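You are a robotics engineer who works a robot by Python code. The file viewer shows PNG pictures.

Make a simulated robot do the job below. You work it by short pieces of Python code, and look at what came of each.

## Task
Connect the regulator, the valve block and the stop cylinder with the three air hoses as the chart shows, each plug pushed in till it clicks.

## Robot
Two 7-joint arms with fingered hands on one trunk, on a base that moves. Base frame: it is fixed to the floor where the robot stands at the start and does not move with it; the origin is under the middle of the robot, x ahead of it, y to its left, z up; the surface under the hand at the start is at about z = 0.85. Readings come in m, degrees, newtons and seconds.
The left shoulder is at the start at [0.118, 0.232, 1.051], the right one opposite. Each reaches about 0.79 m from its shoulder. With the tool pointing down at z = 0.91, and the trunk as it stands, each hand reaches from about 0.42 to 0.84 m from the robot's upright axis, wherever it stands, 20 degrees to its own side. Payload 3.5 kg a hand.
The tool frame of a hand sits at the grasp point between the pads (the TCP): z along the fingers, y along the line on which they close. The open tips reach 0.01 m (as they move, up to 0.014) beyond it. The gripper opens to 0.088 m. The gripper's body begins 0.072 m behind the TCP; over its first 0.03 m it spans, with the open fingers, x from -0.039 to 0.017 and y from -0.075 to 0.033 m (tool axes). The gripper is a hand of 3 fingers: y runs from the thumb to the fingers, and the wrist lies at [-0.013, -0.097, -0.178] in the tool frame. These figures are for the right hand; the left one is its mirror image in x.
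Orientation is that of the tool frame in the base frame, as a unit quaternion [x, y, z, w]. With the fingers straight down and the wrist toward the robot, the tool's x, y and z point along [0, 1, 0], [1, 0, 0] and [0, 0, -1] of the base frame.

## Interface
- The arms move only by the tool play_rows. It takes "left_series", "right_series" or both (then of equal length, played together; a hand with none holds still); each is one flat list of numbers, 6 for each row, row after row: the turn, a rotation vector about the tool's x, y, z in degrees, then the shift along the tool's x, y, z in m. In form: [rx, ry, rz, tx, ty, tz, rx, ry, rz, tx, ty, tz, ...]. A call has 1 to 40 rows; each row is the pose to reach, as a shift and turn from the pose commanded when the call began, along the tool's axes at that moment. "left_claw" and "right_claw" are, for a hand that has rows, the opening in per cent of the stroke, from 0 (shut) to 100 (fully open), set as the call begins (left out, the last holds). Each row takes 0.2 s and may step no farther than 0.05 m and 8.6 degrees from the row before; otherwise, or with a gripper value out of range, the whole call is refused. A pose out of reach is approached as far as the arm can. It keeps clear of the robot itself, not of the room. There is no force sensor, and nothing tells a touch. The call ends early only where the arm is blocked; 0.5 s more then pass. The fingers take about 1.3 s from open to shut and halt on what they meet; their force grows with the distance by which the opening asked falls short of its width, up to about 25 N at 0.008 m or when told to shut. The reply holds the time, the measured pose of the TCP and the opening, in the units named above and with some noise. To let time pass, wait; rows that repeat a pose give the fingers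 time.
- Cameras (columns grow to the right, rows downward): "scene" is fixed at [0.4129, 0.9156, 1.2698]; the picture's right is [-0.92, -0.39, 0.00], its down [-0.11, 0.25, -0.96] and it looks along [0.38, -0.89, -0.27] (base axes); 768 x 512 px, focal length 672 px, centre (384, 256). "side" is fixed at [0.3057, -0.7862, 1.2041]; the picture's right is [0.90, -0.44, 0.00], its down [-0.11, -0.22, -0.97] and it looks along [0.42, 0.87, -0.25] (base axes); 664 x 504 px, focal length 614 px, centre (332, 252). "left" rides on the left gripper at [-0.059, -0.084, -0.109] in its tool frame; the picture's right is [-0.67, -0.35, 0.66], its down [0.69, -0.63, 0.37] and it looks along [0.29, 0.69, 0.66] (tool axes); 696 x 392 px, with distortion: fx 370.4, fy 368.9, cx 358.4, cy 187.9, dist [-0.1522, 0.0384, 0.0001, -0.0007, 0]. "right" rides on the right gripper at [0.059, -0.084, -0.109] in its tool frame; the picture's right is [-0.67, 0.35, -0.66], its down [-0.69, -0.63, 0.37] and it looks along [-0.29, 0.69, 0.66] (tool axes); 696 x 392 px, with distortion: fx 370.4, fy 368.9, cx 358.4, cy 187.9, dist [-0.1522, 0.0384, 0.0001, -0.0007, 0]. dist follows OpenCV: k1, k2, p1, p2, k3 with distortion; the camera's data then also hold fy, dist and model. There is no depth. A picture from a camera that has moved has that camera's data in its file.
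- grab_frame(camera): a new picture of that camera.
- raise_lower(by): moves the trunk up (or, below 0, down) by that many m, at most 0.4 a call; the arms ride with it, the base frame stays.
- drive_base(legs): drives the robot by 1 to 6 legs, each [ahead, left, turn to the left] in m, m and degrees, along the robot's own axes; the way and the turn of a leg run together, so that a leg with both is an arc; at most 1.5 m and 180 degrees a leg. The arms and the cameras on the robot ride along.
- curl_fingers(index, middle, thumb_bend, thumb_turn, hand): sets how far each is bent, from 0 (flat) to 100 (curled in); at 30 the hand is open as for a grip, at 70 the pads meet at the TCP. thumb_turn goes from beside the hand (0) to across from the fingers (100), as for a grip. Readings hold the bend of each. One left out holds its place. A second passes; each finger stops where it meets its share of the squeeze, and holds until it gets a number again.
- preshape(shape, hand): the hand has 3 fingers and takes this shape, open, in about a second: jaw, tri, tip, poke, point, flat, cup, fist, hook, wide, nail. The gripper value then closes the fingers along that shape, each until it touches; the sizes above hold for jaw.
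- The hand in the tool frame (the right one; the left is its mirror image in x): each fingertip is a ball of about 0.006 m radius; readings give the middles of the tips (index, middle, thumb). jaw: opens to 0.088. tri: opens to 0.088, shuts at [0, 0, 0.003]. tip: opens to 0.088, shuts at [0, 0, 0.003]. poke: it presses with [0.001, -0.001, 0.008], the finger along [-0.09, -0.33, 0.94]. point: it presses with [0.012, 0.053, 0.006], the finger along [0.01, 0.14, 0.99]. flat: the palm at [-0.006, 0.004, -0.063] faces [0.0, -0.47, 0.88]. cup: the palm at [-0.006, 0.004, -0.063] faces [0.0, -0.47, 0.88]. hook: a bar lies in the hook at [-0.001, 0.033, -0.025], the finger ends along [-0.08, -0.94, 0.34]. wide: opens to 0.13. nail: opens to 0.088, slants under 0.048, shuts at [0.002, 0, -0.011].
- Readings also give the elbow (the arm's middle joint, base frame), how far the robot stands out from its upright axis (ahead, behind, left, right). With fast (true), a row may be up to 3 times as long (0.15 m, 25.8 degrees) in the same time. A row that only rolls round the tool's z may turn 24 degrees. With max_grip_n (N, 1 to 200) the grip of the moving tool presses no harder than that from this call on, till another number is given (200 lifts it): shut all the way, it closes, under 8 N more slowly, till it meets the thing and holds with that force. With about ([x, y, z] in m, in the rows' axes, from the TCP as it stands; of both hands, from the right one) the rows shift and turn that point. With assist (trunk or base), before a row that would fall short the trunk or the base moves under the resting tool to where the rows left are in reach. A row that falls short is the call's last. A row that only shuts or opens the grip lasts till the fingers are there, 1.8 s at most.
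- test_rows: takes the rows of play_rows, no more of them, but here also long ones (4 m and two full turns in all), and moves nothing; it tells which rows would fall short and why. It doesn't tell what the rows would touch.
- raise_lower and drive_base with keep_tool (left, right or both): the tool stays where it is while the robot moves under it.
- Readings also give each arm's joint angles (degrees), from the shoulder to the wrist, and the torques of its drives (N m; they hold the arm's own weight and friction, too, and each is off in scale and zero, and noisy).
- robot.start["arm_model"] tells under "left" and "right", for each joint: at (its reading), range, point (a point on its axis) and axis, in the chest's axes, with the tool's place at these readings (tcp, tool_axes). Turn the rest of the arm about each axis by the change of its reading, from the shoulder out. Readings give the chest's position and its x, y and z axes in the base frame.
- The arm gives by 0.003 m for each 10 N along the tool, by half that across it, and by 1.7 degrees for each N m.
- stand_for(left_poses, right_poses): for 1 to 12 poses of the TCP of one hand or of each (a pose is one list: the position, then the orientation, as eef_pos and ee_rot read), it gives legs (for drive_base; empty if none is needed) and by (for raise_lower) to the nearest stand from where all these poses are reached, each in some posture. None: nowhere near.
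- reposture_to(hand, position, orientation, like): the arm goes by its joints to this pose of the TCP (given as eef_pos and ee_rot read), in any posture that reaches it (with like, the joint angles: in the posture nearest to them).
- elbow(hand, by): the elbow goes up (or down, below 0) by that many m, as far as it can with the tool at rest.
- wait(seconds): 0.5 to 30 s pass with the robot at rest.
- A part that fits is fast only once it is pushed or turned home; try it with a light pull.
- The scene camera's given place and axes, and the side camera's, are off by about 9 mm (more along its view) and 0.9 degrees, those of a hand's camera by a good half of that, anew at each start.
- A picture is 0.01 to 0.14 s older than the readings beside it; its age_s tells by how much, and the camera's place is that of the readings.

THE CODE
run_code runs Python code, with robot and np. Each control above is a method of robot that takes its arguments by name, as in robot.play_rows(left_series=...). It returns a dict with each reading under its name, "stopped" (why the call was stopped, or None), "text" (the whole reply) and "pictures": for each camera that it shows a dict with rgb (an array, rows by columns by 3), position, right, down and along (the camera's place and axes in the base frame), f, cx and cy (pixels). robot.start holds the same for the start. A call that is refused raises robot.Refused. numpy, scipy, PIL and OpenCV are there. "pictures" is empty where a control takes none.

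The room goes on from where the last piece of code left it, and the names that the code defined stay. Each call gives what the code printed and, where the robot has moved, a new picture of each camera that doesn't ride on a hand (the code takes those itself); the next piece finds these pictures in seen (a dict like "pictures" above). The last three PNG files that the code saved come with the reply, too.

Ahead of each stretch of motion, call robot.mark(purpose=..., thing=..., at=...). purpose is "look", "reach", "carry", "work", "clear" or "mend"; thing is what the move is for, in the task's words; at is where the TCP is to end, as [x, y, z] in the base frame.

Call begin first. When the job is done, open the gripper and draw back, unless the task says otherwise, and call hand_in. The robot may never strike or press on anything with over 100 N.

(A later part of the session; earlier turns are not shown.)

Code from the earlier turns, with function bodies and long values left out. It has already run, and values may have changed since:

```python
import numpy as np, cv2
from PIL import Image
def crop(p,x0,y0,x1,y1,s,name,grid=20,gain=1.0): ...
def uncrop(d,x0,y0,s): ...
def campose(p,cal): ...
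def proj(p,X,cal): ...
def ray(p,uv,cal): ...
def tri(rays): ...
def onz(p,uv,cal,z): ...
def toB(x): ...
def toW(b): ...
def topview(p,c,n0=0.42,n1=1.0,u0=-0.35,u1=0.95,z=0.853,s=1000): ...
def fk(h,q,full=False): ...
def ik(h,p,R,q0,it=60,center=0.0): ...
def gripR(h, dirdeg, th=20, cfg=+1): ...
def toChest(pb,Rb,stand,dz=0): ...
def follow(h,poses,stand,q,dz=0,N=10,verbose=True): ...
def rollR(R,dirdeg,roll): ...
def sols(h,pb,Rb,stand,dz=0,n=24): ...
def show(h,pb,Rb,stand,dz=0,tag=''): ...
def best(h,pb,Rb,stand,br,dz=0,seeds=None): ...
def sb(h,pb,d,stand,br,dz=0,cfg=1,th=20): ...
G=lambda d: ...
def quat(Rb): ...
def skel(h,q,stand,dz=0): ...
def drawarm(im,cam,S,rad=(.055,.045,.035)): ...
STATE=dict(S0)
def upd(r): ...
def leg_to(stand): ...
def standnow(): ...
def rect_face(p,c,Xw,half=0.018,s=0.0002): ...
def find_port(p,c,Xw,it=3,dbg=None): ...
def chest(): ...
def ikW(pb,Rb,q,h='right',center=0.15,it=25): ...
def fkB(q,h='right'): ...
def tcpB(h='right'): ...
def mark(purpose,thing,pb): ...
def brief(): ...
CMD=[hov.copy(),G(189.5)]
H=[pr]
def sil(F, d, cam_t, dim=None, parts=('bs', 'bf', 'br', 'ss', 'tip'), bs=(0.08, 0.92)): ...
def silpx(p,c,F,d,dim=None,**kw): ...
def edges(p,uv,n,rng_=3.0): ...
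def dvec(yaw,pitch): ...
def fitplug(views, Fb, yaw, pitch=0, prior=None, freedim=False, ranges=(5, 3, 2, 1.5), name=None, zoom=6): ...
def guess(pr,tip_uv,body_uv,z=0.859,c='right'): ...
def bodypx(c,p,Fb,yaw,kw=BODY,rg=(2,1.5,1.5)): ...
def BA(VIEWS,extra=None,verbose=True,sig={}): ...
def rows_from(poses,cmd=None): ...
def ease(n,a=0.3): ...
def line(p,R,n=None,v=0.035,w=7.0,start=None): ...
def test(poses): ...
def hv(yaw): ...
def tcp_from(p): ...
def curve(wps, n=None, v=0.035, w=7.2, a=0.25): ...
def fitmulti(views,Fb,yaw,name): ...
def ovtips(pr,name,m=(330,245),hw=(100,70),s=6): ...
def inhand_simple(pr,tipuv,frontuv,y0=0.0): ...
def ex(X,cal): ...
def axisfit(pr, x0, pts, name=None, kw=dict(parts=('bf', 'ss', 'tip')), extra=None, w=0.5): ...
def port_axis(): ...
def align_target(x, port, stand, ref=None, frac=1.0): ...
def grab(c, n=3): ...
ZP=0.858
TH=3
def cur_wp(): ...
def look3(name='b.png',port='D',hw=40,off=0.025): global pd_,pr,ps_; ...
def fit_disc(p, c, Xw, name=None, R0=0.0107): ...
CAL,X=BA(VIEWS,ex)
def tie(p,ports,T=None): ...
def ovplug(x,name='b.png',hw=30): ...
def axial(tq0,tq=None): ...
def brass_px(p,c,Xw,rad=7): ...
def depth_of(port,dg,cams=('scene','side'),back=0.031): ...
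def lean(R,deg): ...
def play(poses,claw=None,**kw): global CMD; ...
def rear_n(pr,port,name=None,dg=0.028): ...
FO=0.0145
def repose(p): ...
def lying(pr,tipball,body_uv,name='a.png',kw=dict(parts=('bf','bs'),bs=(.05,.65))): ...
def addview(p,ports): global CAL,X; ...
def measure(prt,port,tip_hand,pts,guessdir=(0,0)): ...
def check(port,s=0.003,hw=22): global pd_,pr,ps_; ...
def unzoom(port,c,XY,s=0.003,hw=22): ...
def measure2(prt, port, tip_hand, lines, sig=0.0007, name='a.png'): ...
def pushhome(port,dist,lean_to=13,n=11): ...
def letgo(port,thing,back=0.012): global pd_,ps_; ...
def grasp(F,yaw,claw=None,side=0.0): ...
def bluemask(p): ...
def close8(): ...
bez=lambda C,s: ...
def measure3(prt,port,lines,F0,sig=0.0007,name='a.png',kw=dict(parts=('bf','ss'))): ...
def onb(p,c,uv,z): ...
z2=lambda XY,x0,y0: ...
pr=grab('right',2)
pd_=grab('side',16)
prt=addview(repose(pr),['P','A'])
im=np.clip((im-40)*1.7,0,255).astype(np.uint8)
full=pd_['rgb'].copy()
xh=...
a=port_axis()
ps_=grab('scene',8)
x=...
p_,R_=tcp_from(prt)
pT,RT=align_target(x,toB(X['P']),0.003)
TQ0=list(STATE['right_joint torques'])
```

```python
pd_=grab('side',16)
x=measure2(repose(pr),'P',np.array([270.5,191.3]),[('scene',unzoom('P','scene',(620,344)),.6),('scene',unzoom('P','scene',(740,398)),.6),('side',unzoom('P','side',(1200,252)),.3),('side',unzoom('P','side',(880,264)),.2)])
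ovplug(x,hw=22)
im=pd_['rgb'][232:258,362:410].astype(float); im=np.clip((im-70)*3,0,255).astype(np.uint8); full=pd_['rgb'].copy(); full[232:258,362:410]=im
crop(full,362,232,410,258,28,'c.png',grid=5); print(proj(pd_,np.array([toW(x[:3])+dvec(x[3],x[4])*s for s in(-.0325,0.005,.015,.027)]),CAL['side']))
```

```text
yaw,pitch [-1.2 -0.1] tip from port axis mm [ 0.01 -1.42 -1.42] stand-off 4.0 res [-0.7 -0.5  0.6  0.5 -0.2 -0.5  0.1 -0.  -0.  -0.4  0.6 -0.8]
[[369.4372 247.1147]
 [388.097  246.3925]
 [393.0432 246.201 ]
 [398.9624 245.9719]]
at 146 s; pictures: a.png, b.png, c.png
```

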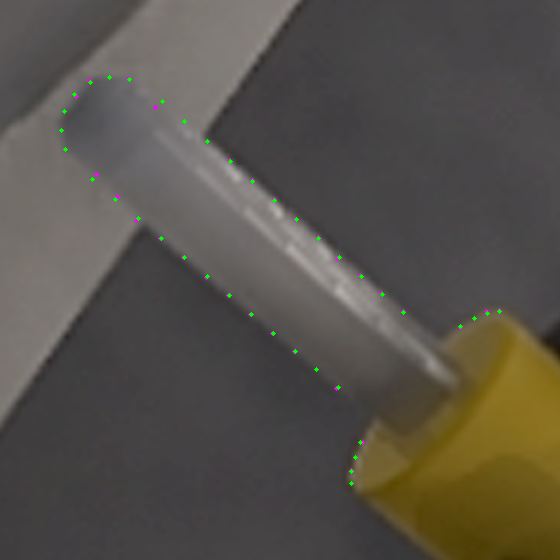

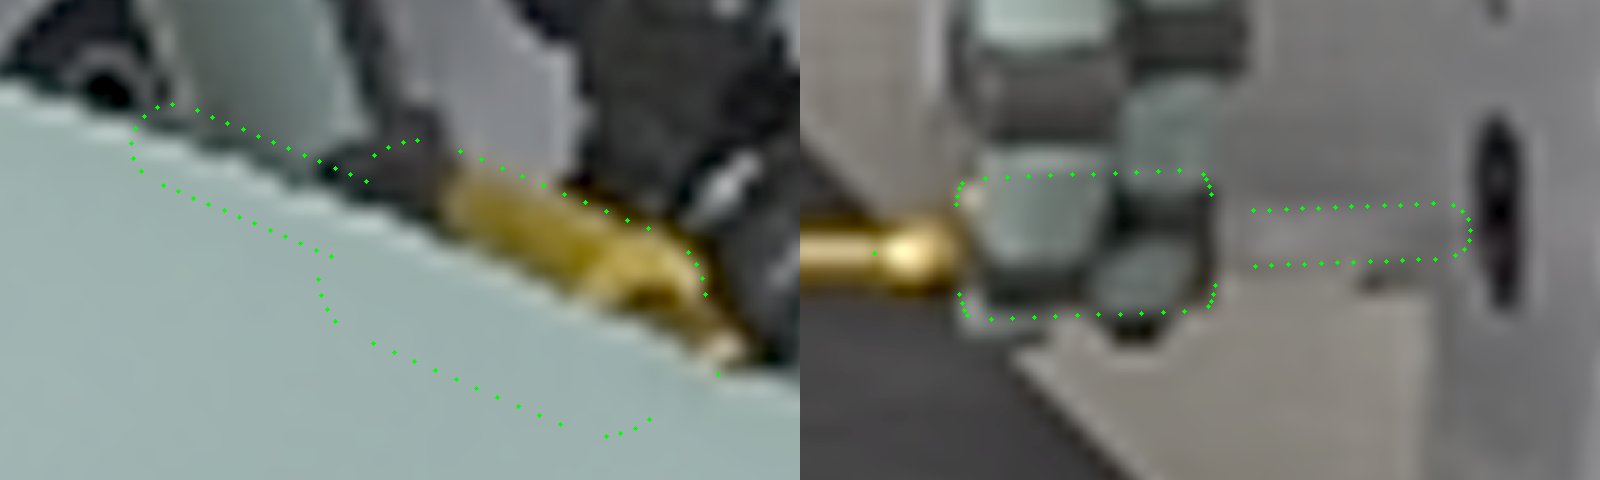

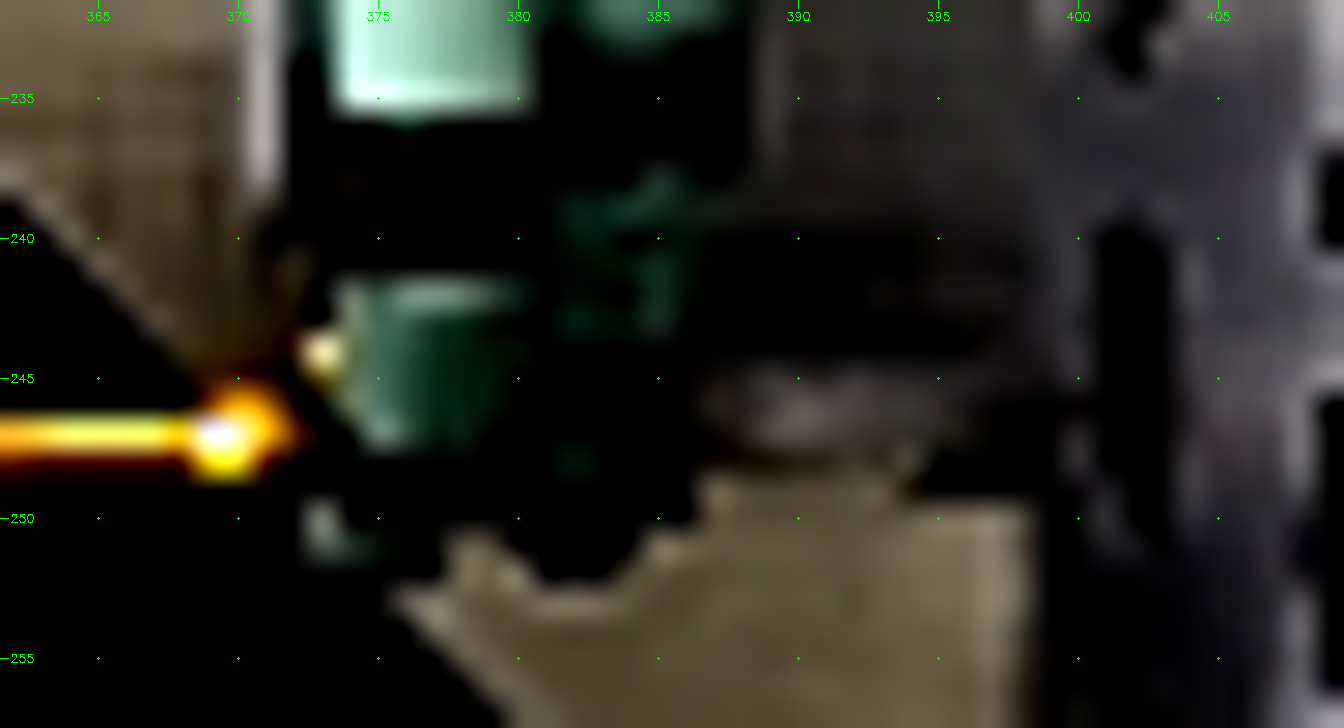

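```python
pT,RT=align_target(x,toB(X['P']),0.0028); print((pT-CMD[0])*1e3)
mark('work','yellow hose plug into valve port P',pT+a*0.040)
ps=[(pT,RT)]+[(pT+a*0.0113*s,RT) for s in ease(5)]
play(ps); axial(TQ0)
look3(port='P',off=0.025,hw=28)
```

```text
[1.236  0.2239 1.3367]
t 147.8 stopped None tcp [0.819  0.4493 0.903 ] open 0.0107 q [128.5, 14.6, -111.4, 50.7, -119.7, 128.4, -83.3] elbow [0.597 0.339 1.138] chest z 1.0395
   tips [[0.0035, 0.0089, 0.0027], [-0.0089, 0.0102, 0.0027], [-0.0014, -0.0137, 0.0022]] torq [10.22, 5.6, 3.81, -3.14, -0.41, -0.06, 0.09] bend [67.0, 67.0, 64.0, 100.0]
   off cmd mm [ 0.8 -0.2  0.4] deg [-0.01  0.23  0.2 ]
   J [ 0.079  0.206 -0.095 -0.209 -0.156 -0.158  0.029] dtau [-0.17  0.94 -0.84 -0.46 -0.08  0.01 -0.03] push N 0.3
tcp by camera [0.8172 0.4485 0.9023] port px [278.6804 204.6632]
at 148 s; pictures: scene, side, b.png, a.png
```

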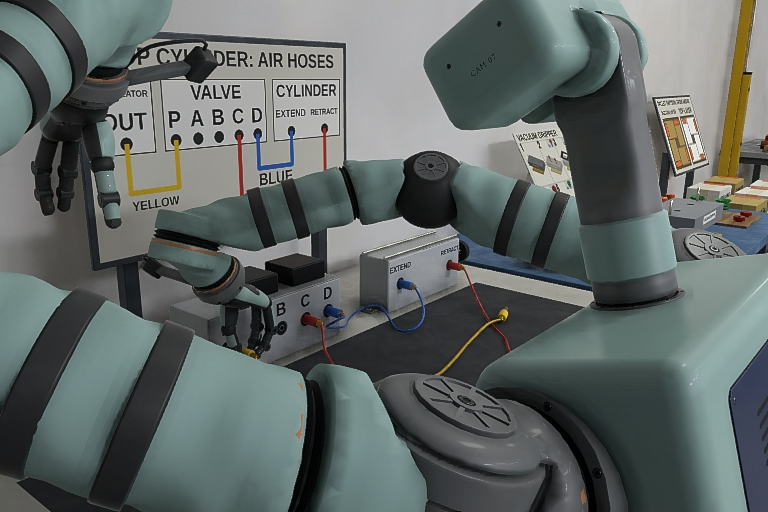

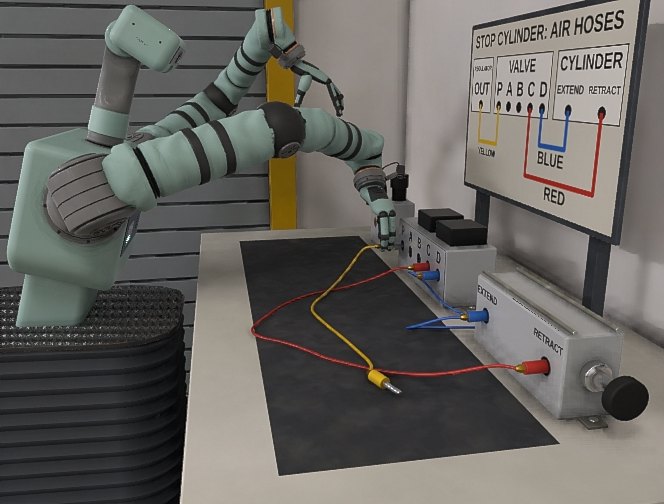

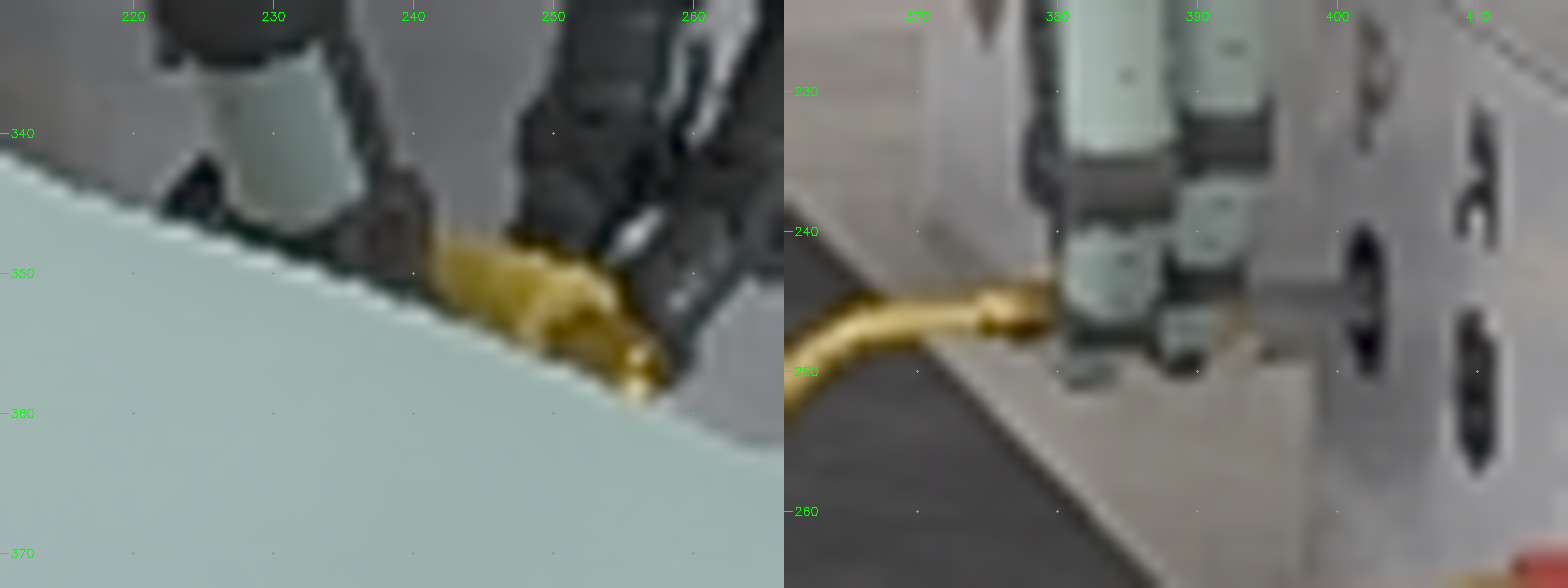

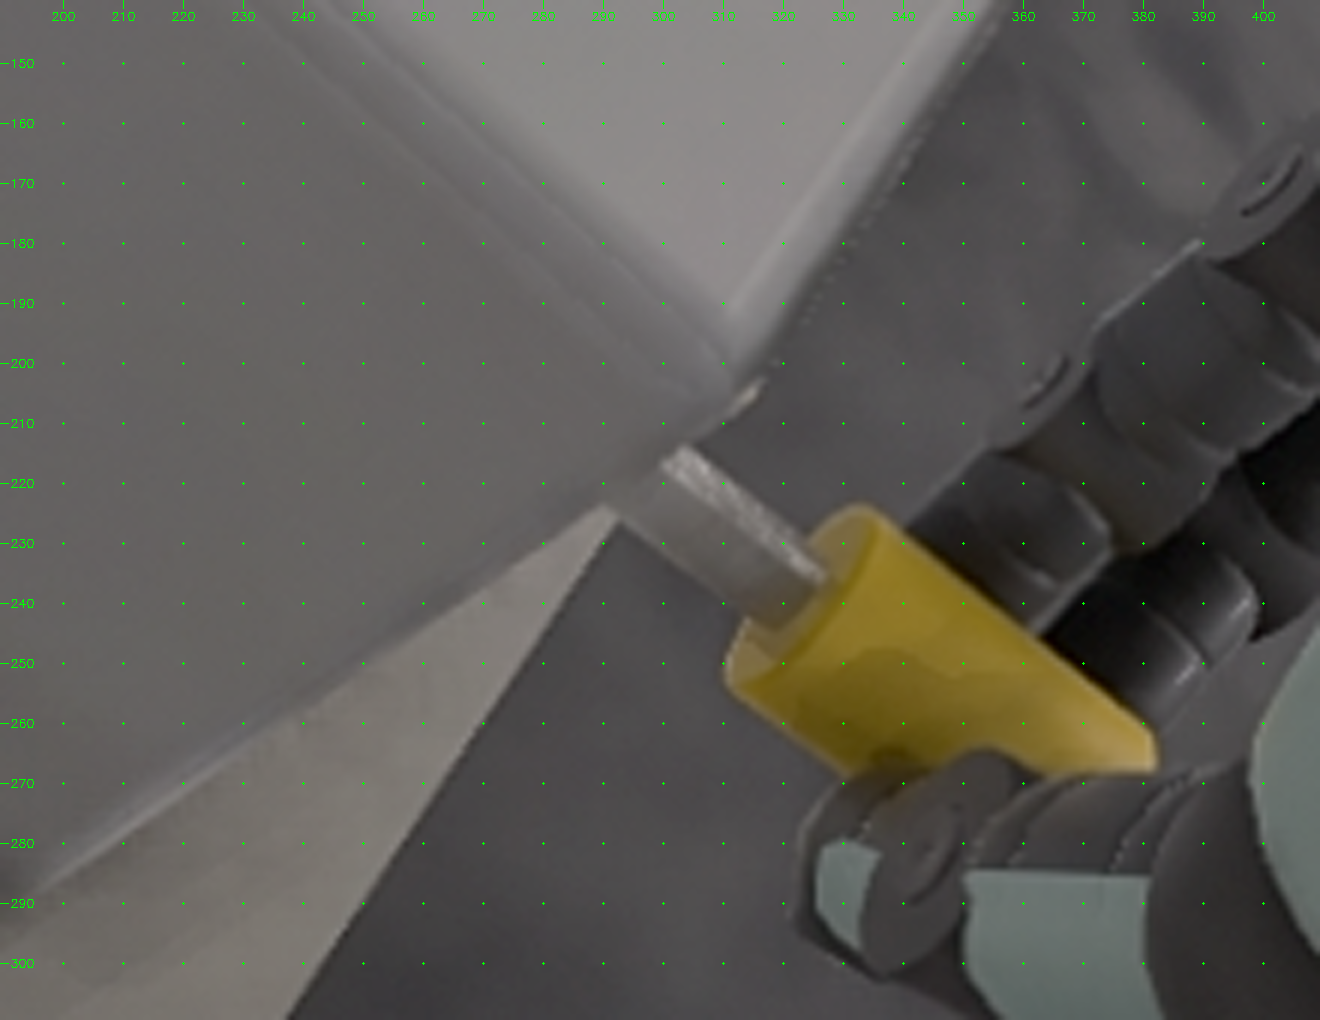

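```python
print(cur_wp())
pushhome('P',0.030)
look3(port='P',off=0.02,hw=25)
pd_=grab('side',12)
def ovhome(k,c,p,z=22):
    F=toW(toB(X[k])); d=toW(a); m=proj(p,F-d*.02,CAL[c])
    im=cv2.warpAffine(p['rgb'],np.array([[z,0,400-z*m[0]],[0,z,240-z*m[1]]]),(800,480),flags=cv2.INTER_CUBIC); im=np.clip(255*(im/255.)**(1/1.3),0,255).astype(np.uint8).copy()
    for s,r in((0.0255,.0076),(0.036,.003)):
        for th in np.linspace(0,2*np.pi,24):
            k_=proj(p,F-d*s+r*(np.cos(th)*np.array([0,0,1.])+np.sin(th)*np.cross([0,0,1.],d)),CAL[c]); cv2.circle(im,tuple(np.round((k_-m)*z+[400,240]).astype(int).tolist()),1,(0,255,0),-1)
    return im
Image.fromarray(np.vstack([np.hstack([ovhome(k,'scene',ps_,18),ovhome(k,'side',pd_)]) for k in('P','C')])).save('c.png')
```

```text
[np.float64(0.8182153536884542), np.float64(0.4494774480589337), np.float64(0.9025566063330831), np.float64(359.8912448269285), np.float64(3.6923507855393516)]
t 150.1 stopped None tcp [0.8424 0.4504 0.9016] open 0.0078 q [127.1, 13.9, -110.4, 50.0, -123.1, 122.2, -74.8] elbow [0.598 0.34  1.13 ] chest z 1.0397
   tips [[0.0048, 0.0093, 0.003], [-0.009, 0.0092, 0.0023], [-0.0036, -0.0123, 0.0019]] torq [12.25, 7.98, 2.05, -6.82, -3.25, -3.56, 0.43] bend [68.0, 68.0, 65.0, 100.0]
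   off cmd mm [-5.8  0.8 -1. ] deg [ 0.02  0.5  -0.11]
   J [ 0.08   0.211 -0.092 -0.205 -0.153 -0.153  0.027] dtau [ 1.86  3.32 -2.6  -4.14 -2.92 -3.49  0.31] push N 20.3
tcp by camera [0.8407 0.4513 0.902 ] port px [325.4588 240.9871]
at 150 s; pictures: scene, side, b.png, a.png, c.png
```

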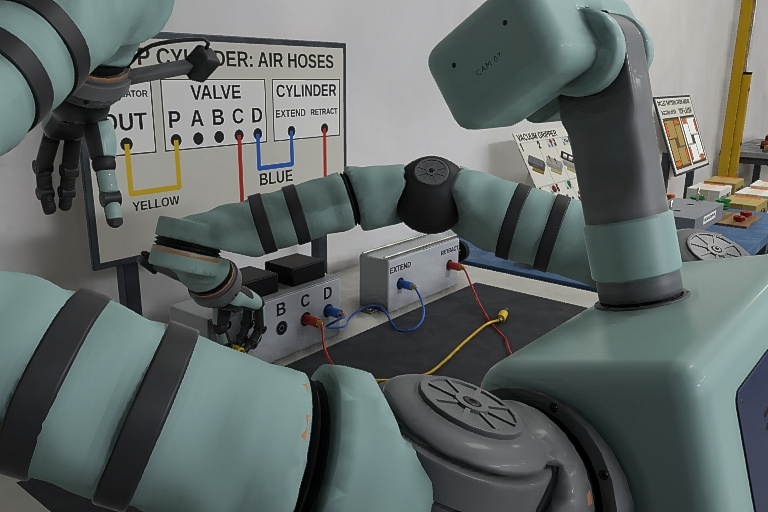

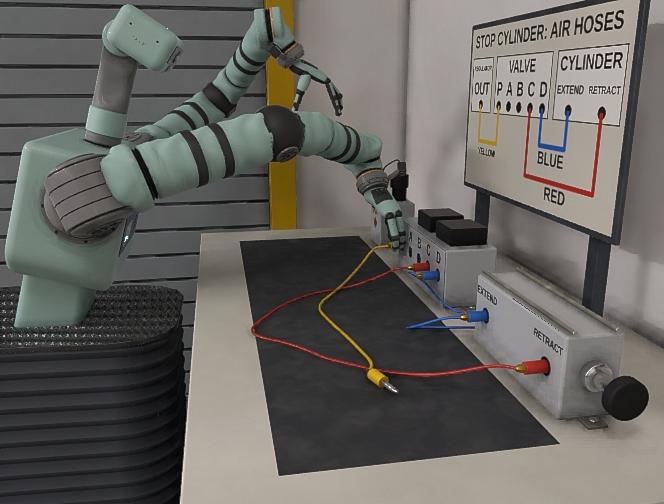

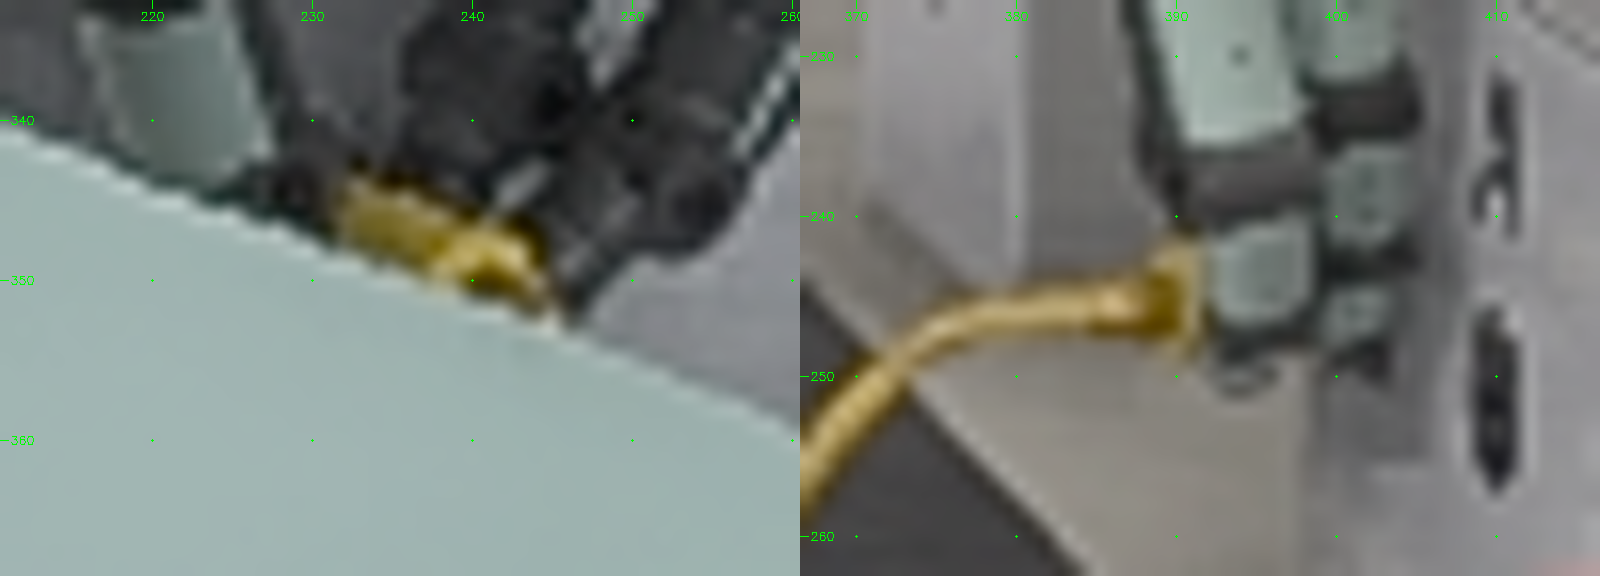

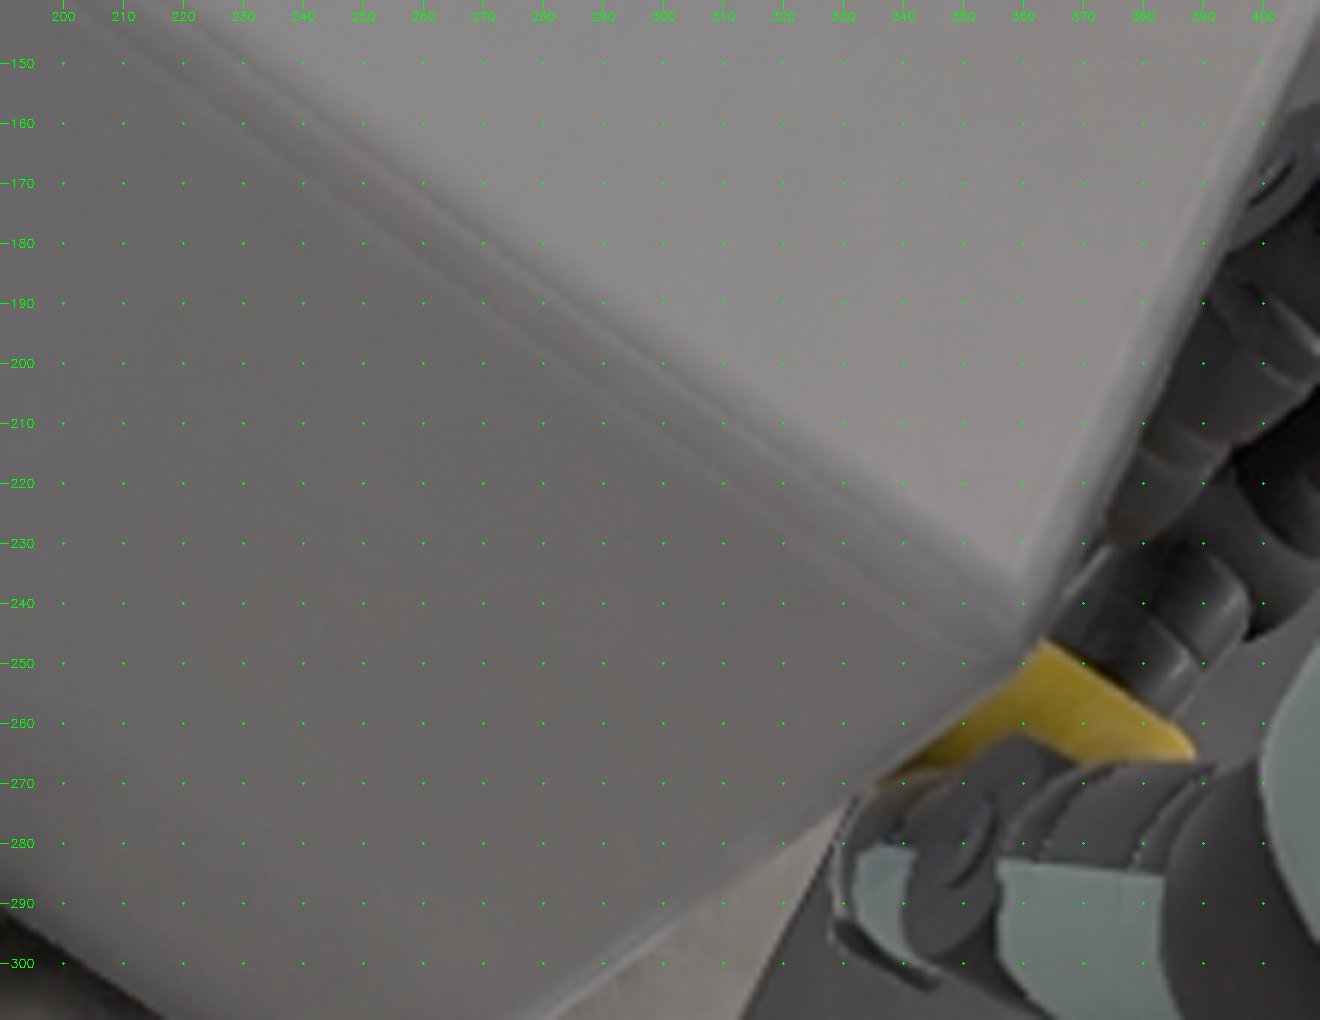

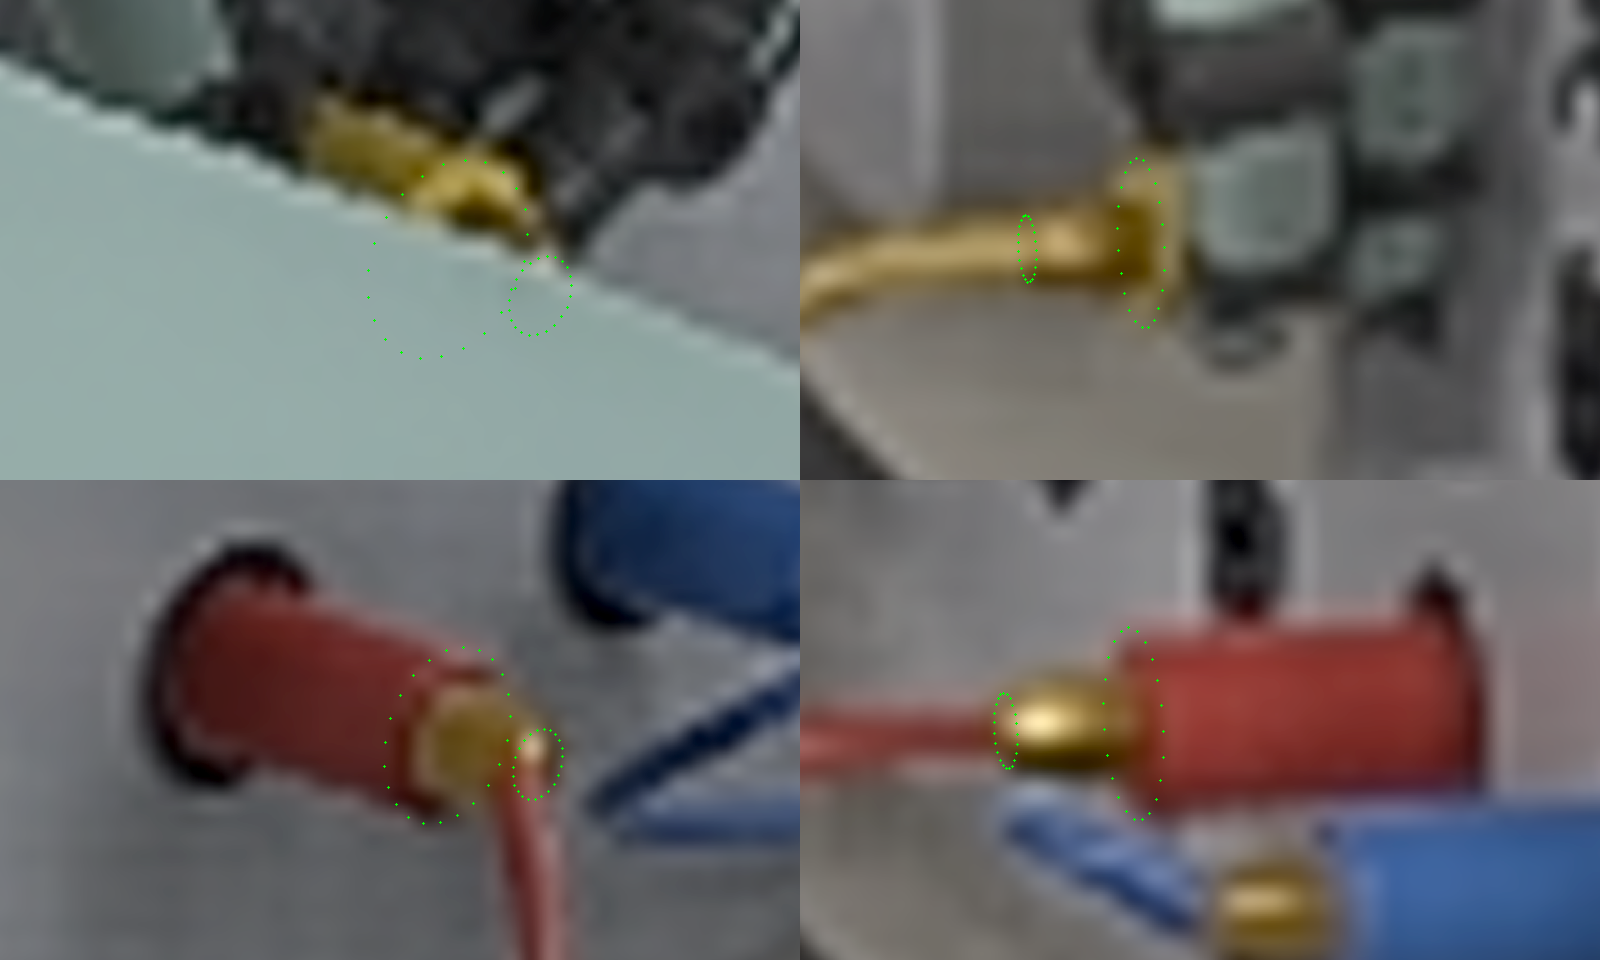

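```python
letgo('P','yellow hose plug in valve port P',back=0.0108)
crop(pd_,340,345,420,405,14,'b.png',grid=10,gain=1.4);
```

```text
t 151.1 stopped None tcp [0.8398 0.4511 0.9021] open 0.0077 q [127.1, 16.0, -107.9, 54.4, -126.1, 123.6, -72.8] elbow [0.598 0.331 1.132] chest z 1.0386
   tips [[0.0048, 0.0093, 0.003], [-0.0086, 0.0094, 0.0028], [-0.0005, -0.0124, 0.002]] torq [11.35, 5.72, 4.91, -2.67, -0.34, 0.47, 0.1] bend [68.0, 68.0, 65.0, 100.0]
   off cmd mm [ 2.4  1.5 -0.5] deg [-0.19  0.13  0.09]
   J [ 0.08   0.21  -0.088 -0.209 -0.158 -0.152  0.027] dtau [ 0.96  1.06  0.26  0.01 -0.01  0.54 -0.02] push N -1.4
    scene nut px [240.75 349.33] depth mm 35.6 off px [-1.3  3.3]
    side nut px [385.87 245.6 ] depth mm 27.7 off px [0.  0.1]
t 153.0 stopped None tcp [0.8127 0.4516 0.9123] open 0.0281 q [129.6, 19.5, -106.7, 63.9, -125.5, 125.0, -68.0] elbow [0.593 0.319 1.154] chest z 1.0386
   tips [[0.0053, 0.02, 0.0034], [-0.0085, 0.0208, 0.0036], [-0.0004, -0.0208, 0.0028]] torq [9.82, 4.55, 5.15, -3.02, -0.27, 0.07, 0.09] bend [57.0, 58.0, 58.0, 100.0]
   off cmd mm [-0.5 -0.4 -0.2] deg [-0.06  0.03  0.11]
tcp by camera [0.8131 0.4526 0.9126] port px [262.264  210.6513]
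   body front by its rear rim [0.8529 0.4511 0.9005] depth mm 29.7
at 153 s; pictures: scene, side, a.png, c.png, b.png
```

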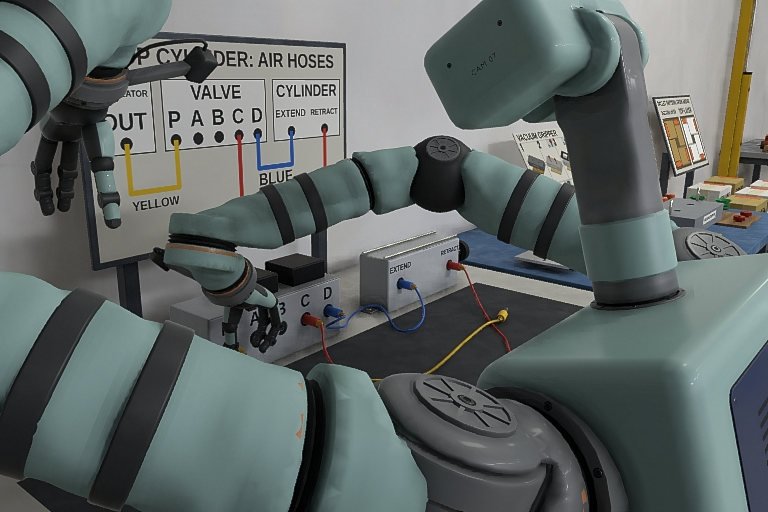

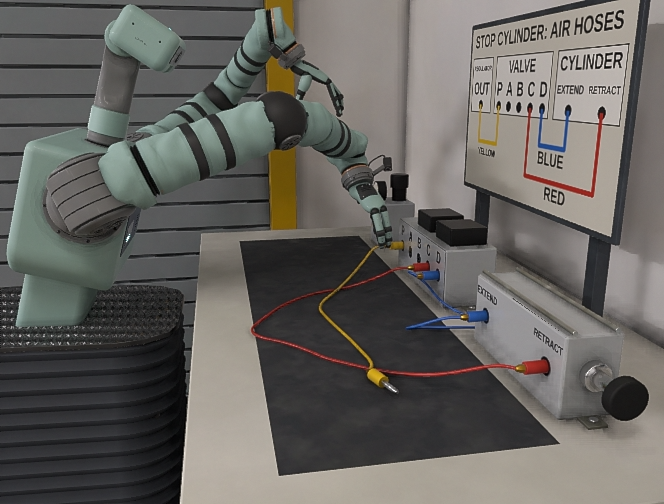

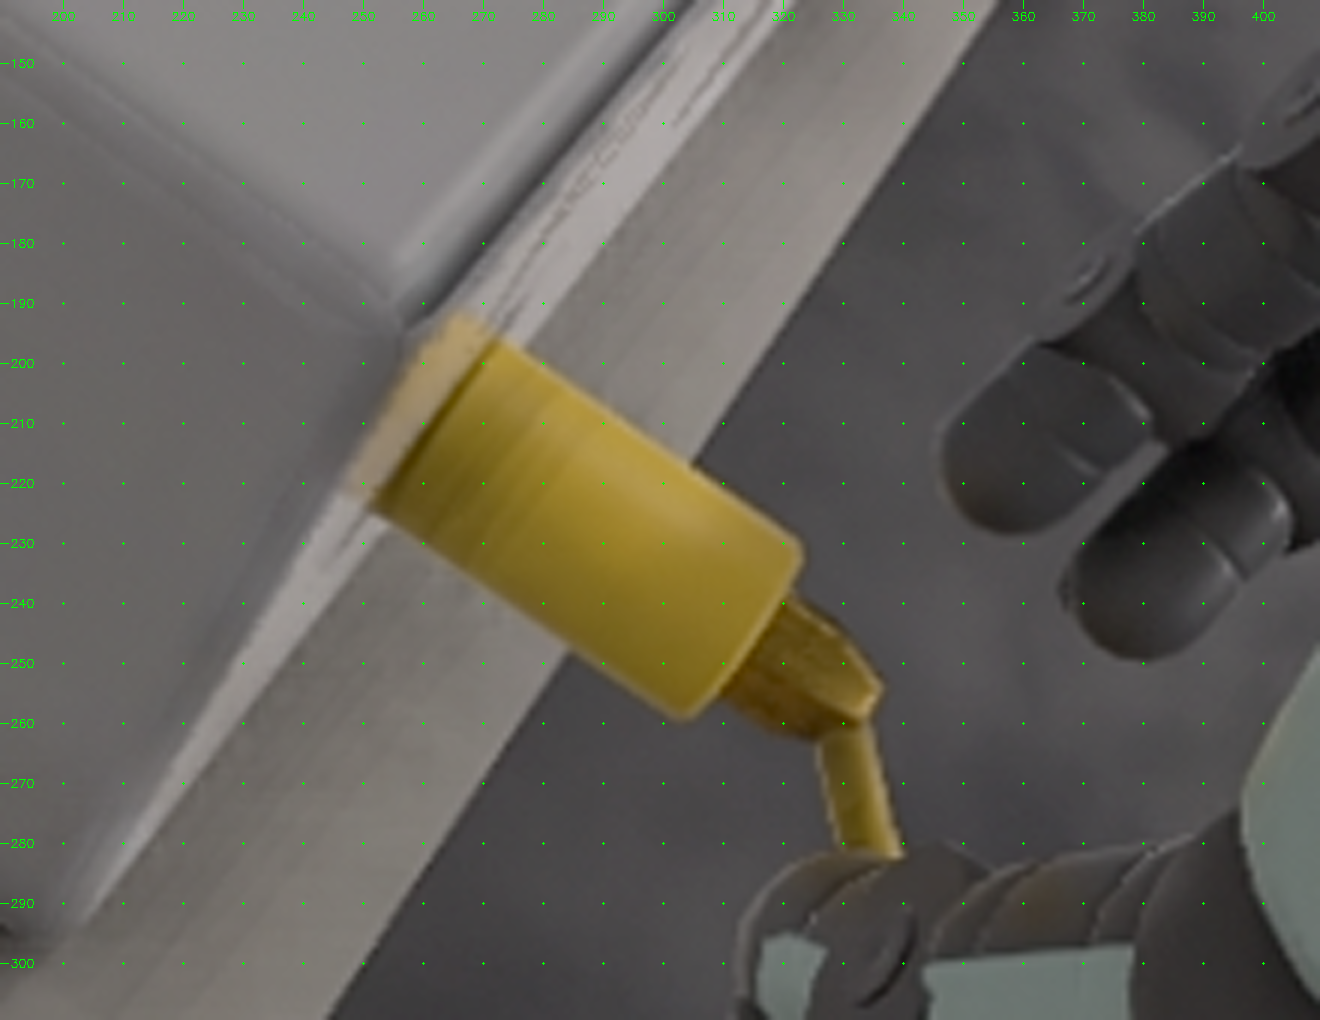

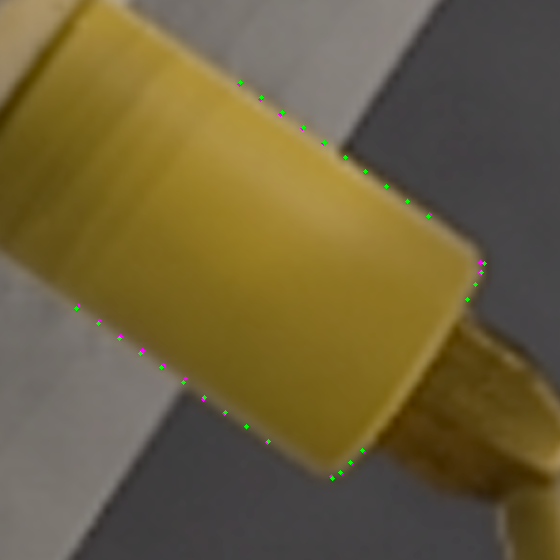

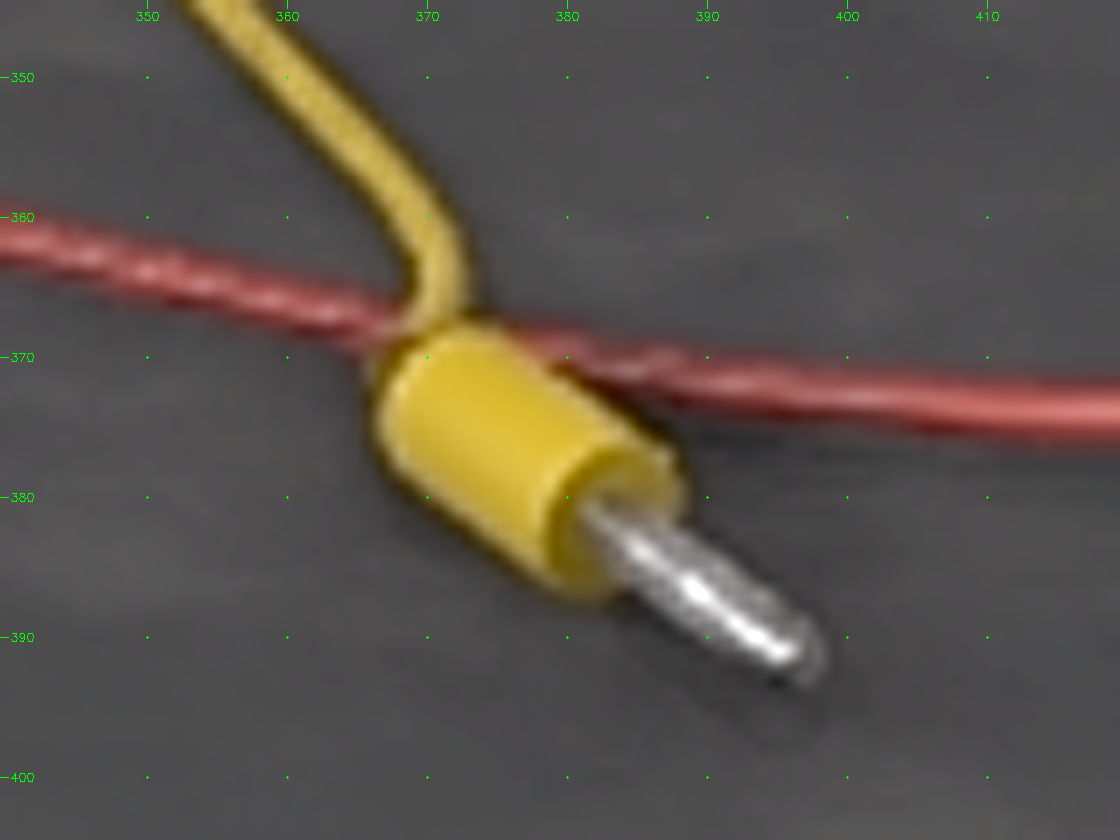

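```python
ps_=grab('scene',10); pd_=grab('side',10)
crop(ps_,480,295,525,335,22,'a.png',grid=5,gain=1.4)
tipb=onb(pd_,'side',(395.3,391),ZP); fb=onb(pd_,'side',(383.5,381.7),ZP); rb_=onb(pd_,'side',(372.3,373.3),ZP); print(tipb,fb,rb_,np.degrees(np.arctan2(*(tipb-rb_)[[1,0]])),np.linalg.norm(tipb-fb),np.linalg.norm(fb-rb_))
print([proj(ps_,toW(k),CAL['scene']).round(1) for k in(tipb,fb,rb_)])
print([onb(pd_,'side',k,z).round(3) for k,z in(((350,364),.853),((365,367.6),.853),((385,371),.854),((400,373),.856),((415,374),.86))])
```

```text
[ 0.6976 -0.0479  0.858 ] [ 0.69   -0.0227  0.858 ] [0.682  0.0016 0.858 ] -72.5231506406725 0.02634881670662104 0.02557406445731374
[array([506.1, 308.7]), array([502.9, 313.3]), array([500., 318.])]
[array([0.662, 0.043, 0.853]), array([0.679, 0.029, 0.853]), array([0.701, 0.013, 0.854]), array([0.718, 0.   , 0.856]), array([ 0.733, -0.014,  0.86 ])]
at 153 s; pictures: a.png
```

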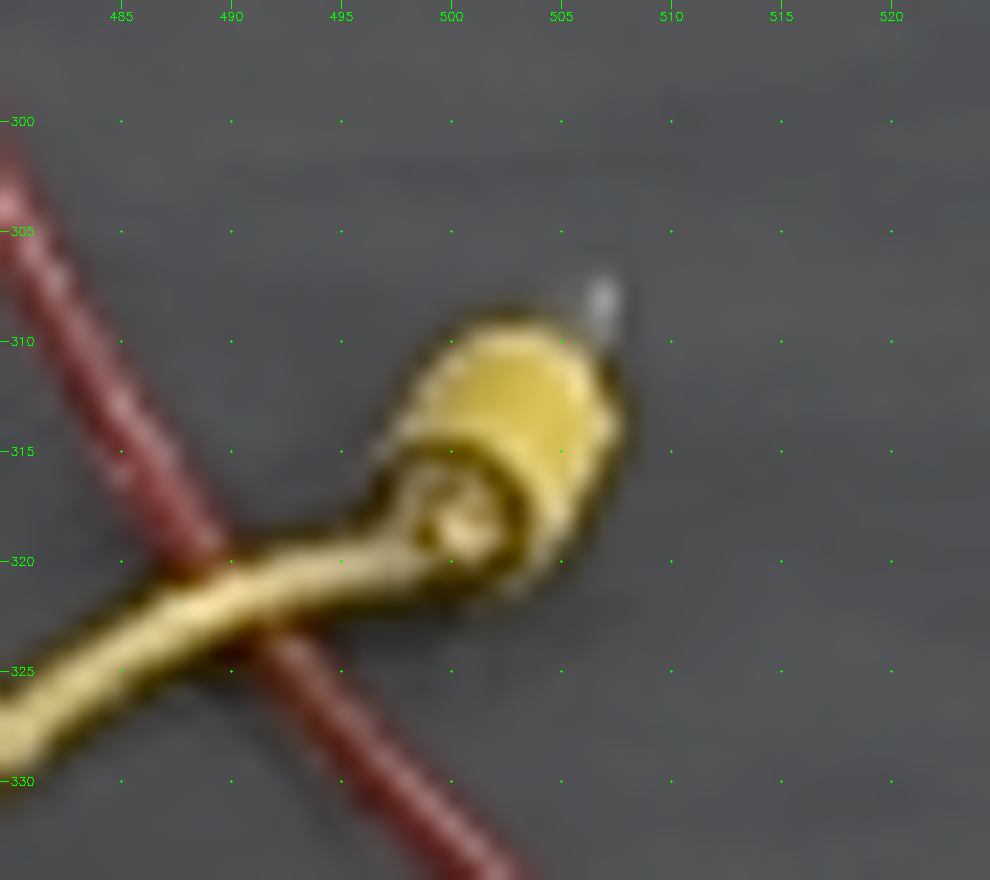

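```python
w0=cur_wp(); w0[3]=(w0[3]+180)%360-180; print(w0)
ps=curve([w0,[0.785,0.435,0.94,w0[3]-5,11],[0.715,0.20,0.955,-42,6],[0.687,0.005,0.918,-70,TH],[0.6856,-0.0089,0.888,-72.5,TH]],v=0.04)
print(len(ps),max(np.linalg.norm(ps[i+1][0]-ps[i][0]) for i in range(len(ps)-1)))
t=robot.test_rows(right_series=rows_from(ps+[(np.array([0.6856,-0.0089,0.859]),gripR('right',-72.5,TH))]))['text']; print(t)
if t.startswith('every'):
    mark('reach','second plug of the yellow hose',[0.6856,-0.0089,0.8588])
    play(ps,claw=27)
    pr=grab('right',3); H.append(pr); crop(pr,190,150,410,360,5,'a.png',grid=10,gain=1.4)
```

```text
[np.float64(0.813219112243215), np.float64(0.4519739585143412), np.float64(0.9125397909430926), np.float64(-0.11990011620855512), np.float64(12.999692731243174)]
17 0.03785314859563164
every row is in reach
right fingertips at the last pose, as now bent (base frame): [[0.639, -0.198, 0.857], [0.638, -0.184, 0.856], [0.68, -0.191, 0.857]]
t 157.5 stopped None tcp [ 0.6876 -0.0105  0.8892] open 0.022 q [124.6, 79.6, -126.4, 76.8, -117.8, 134.0, -57.7] elbow [0.492 0.024 1.154] chest z 1.0366
   tips [[0.0049, 0.0184, 0.0044], [-0.0089, 0.0176, 0.0033], [0.0008, -0.0189, 0.0026]] torq [7.28, -0.42, 6.19, -2.2, -0.13, 0.14, 0.05] bend [59.0, 59.0, 60.0, 100.0]
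   off cmd mm [ 2.  -1.6  1.2] deg [-0.14 -0.07 -0.06]
at 158 s; pictures: scene, side, a.png
```

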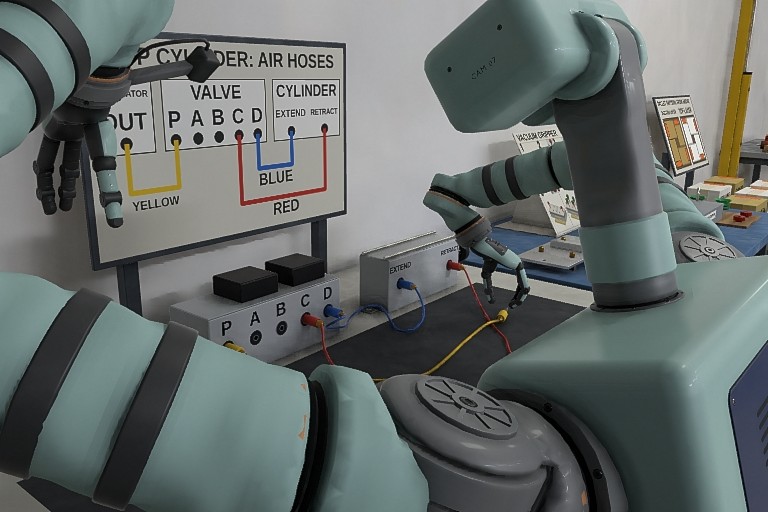

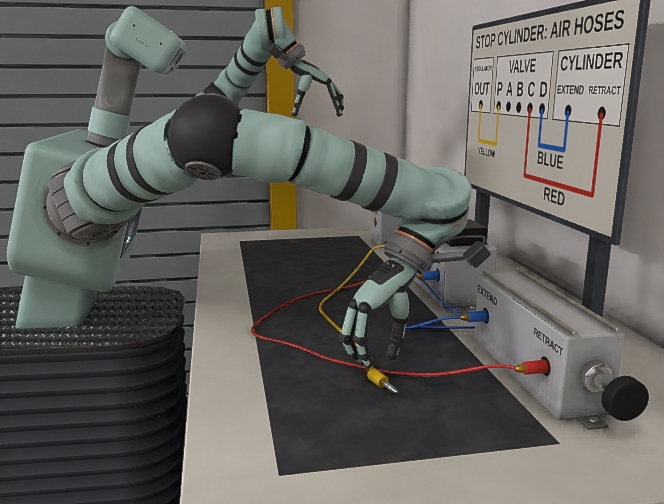

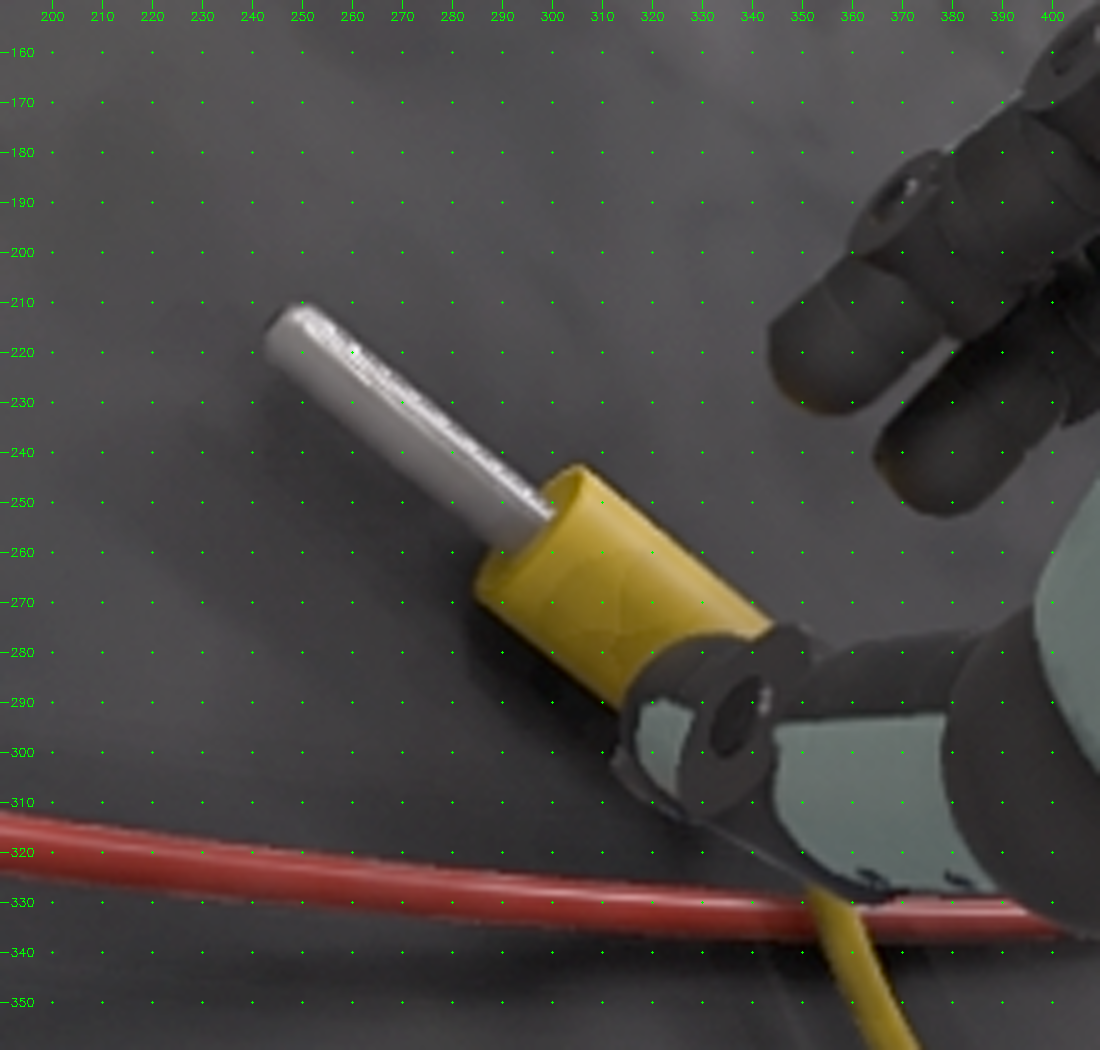

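```python
F,yaw=lying(pr,np.array([249.7,217.3]),(314,270))
q=repose(pr); RH=np.array([onb(q,'right',k,z) for k,z in(((220,321),.858),((260,326),.856),((300,330),.854),((340,332.3),.853),((380,333.5),.853))])
gp=F-hv(yaw)*FO; th=gp+hv(yaw+90)*0.0185
d=(RH[3]-RH[1])[:2]; d/=np.linalg.norm(d); print(RH.round(4),'thumb',th.round(4),'thumb to red hose axis mm',np.cross(d,(th-RH[2])[:2])*1e3)
print('yellow hose',onb(q,'right',(356,331),.858).round(4),onb(q,'right',(368,358),.857).round(4))
```

```text
front [ 0.6891 -0.0209  0.858 ] yaw 288.0
[[ 0.7339 -0.0189  0.858 ]
 [ 0.7212 -0.007   0.856 ]
 [ 0.7068  0.0065  0.854 ]
 [ 0.6903  0.0213  0.853 ]
 [ 0.6715  0.038   0.853 ]] thumb [ 0.7022 -0.0014  0.858 ] thumb to red hose axis mm 8.852655385783113
yellow hose [0.6859 0.0249 0.858 ] [0.6888 0.0389 0.857 ]
at 158 s; pictures: a.png
```

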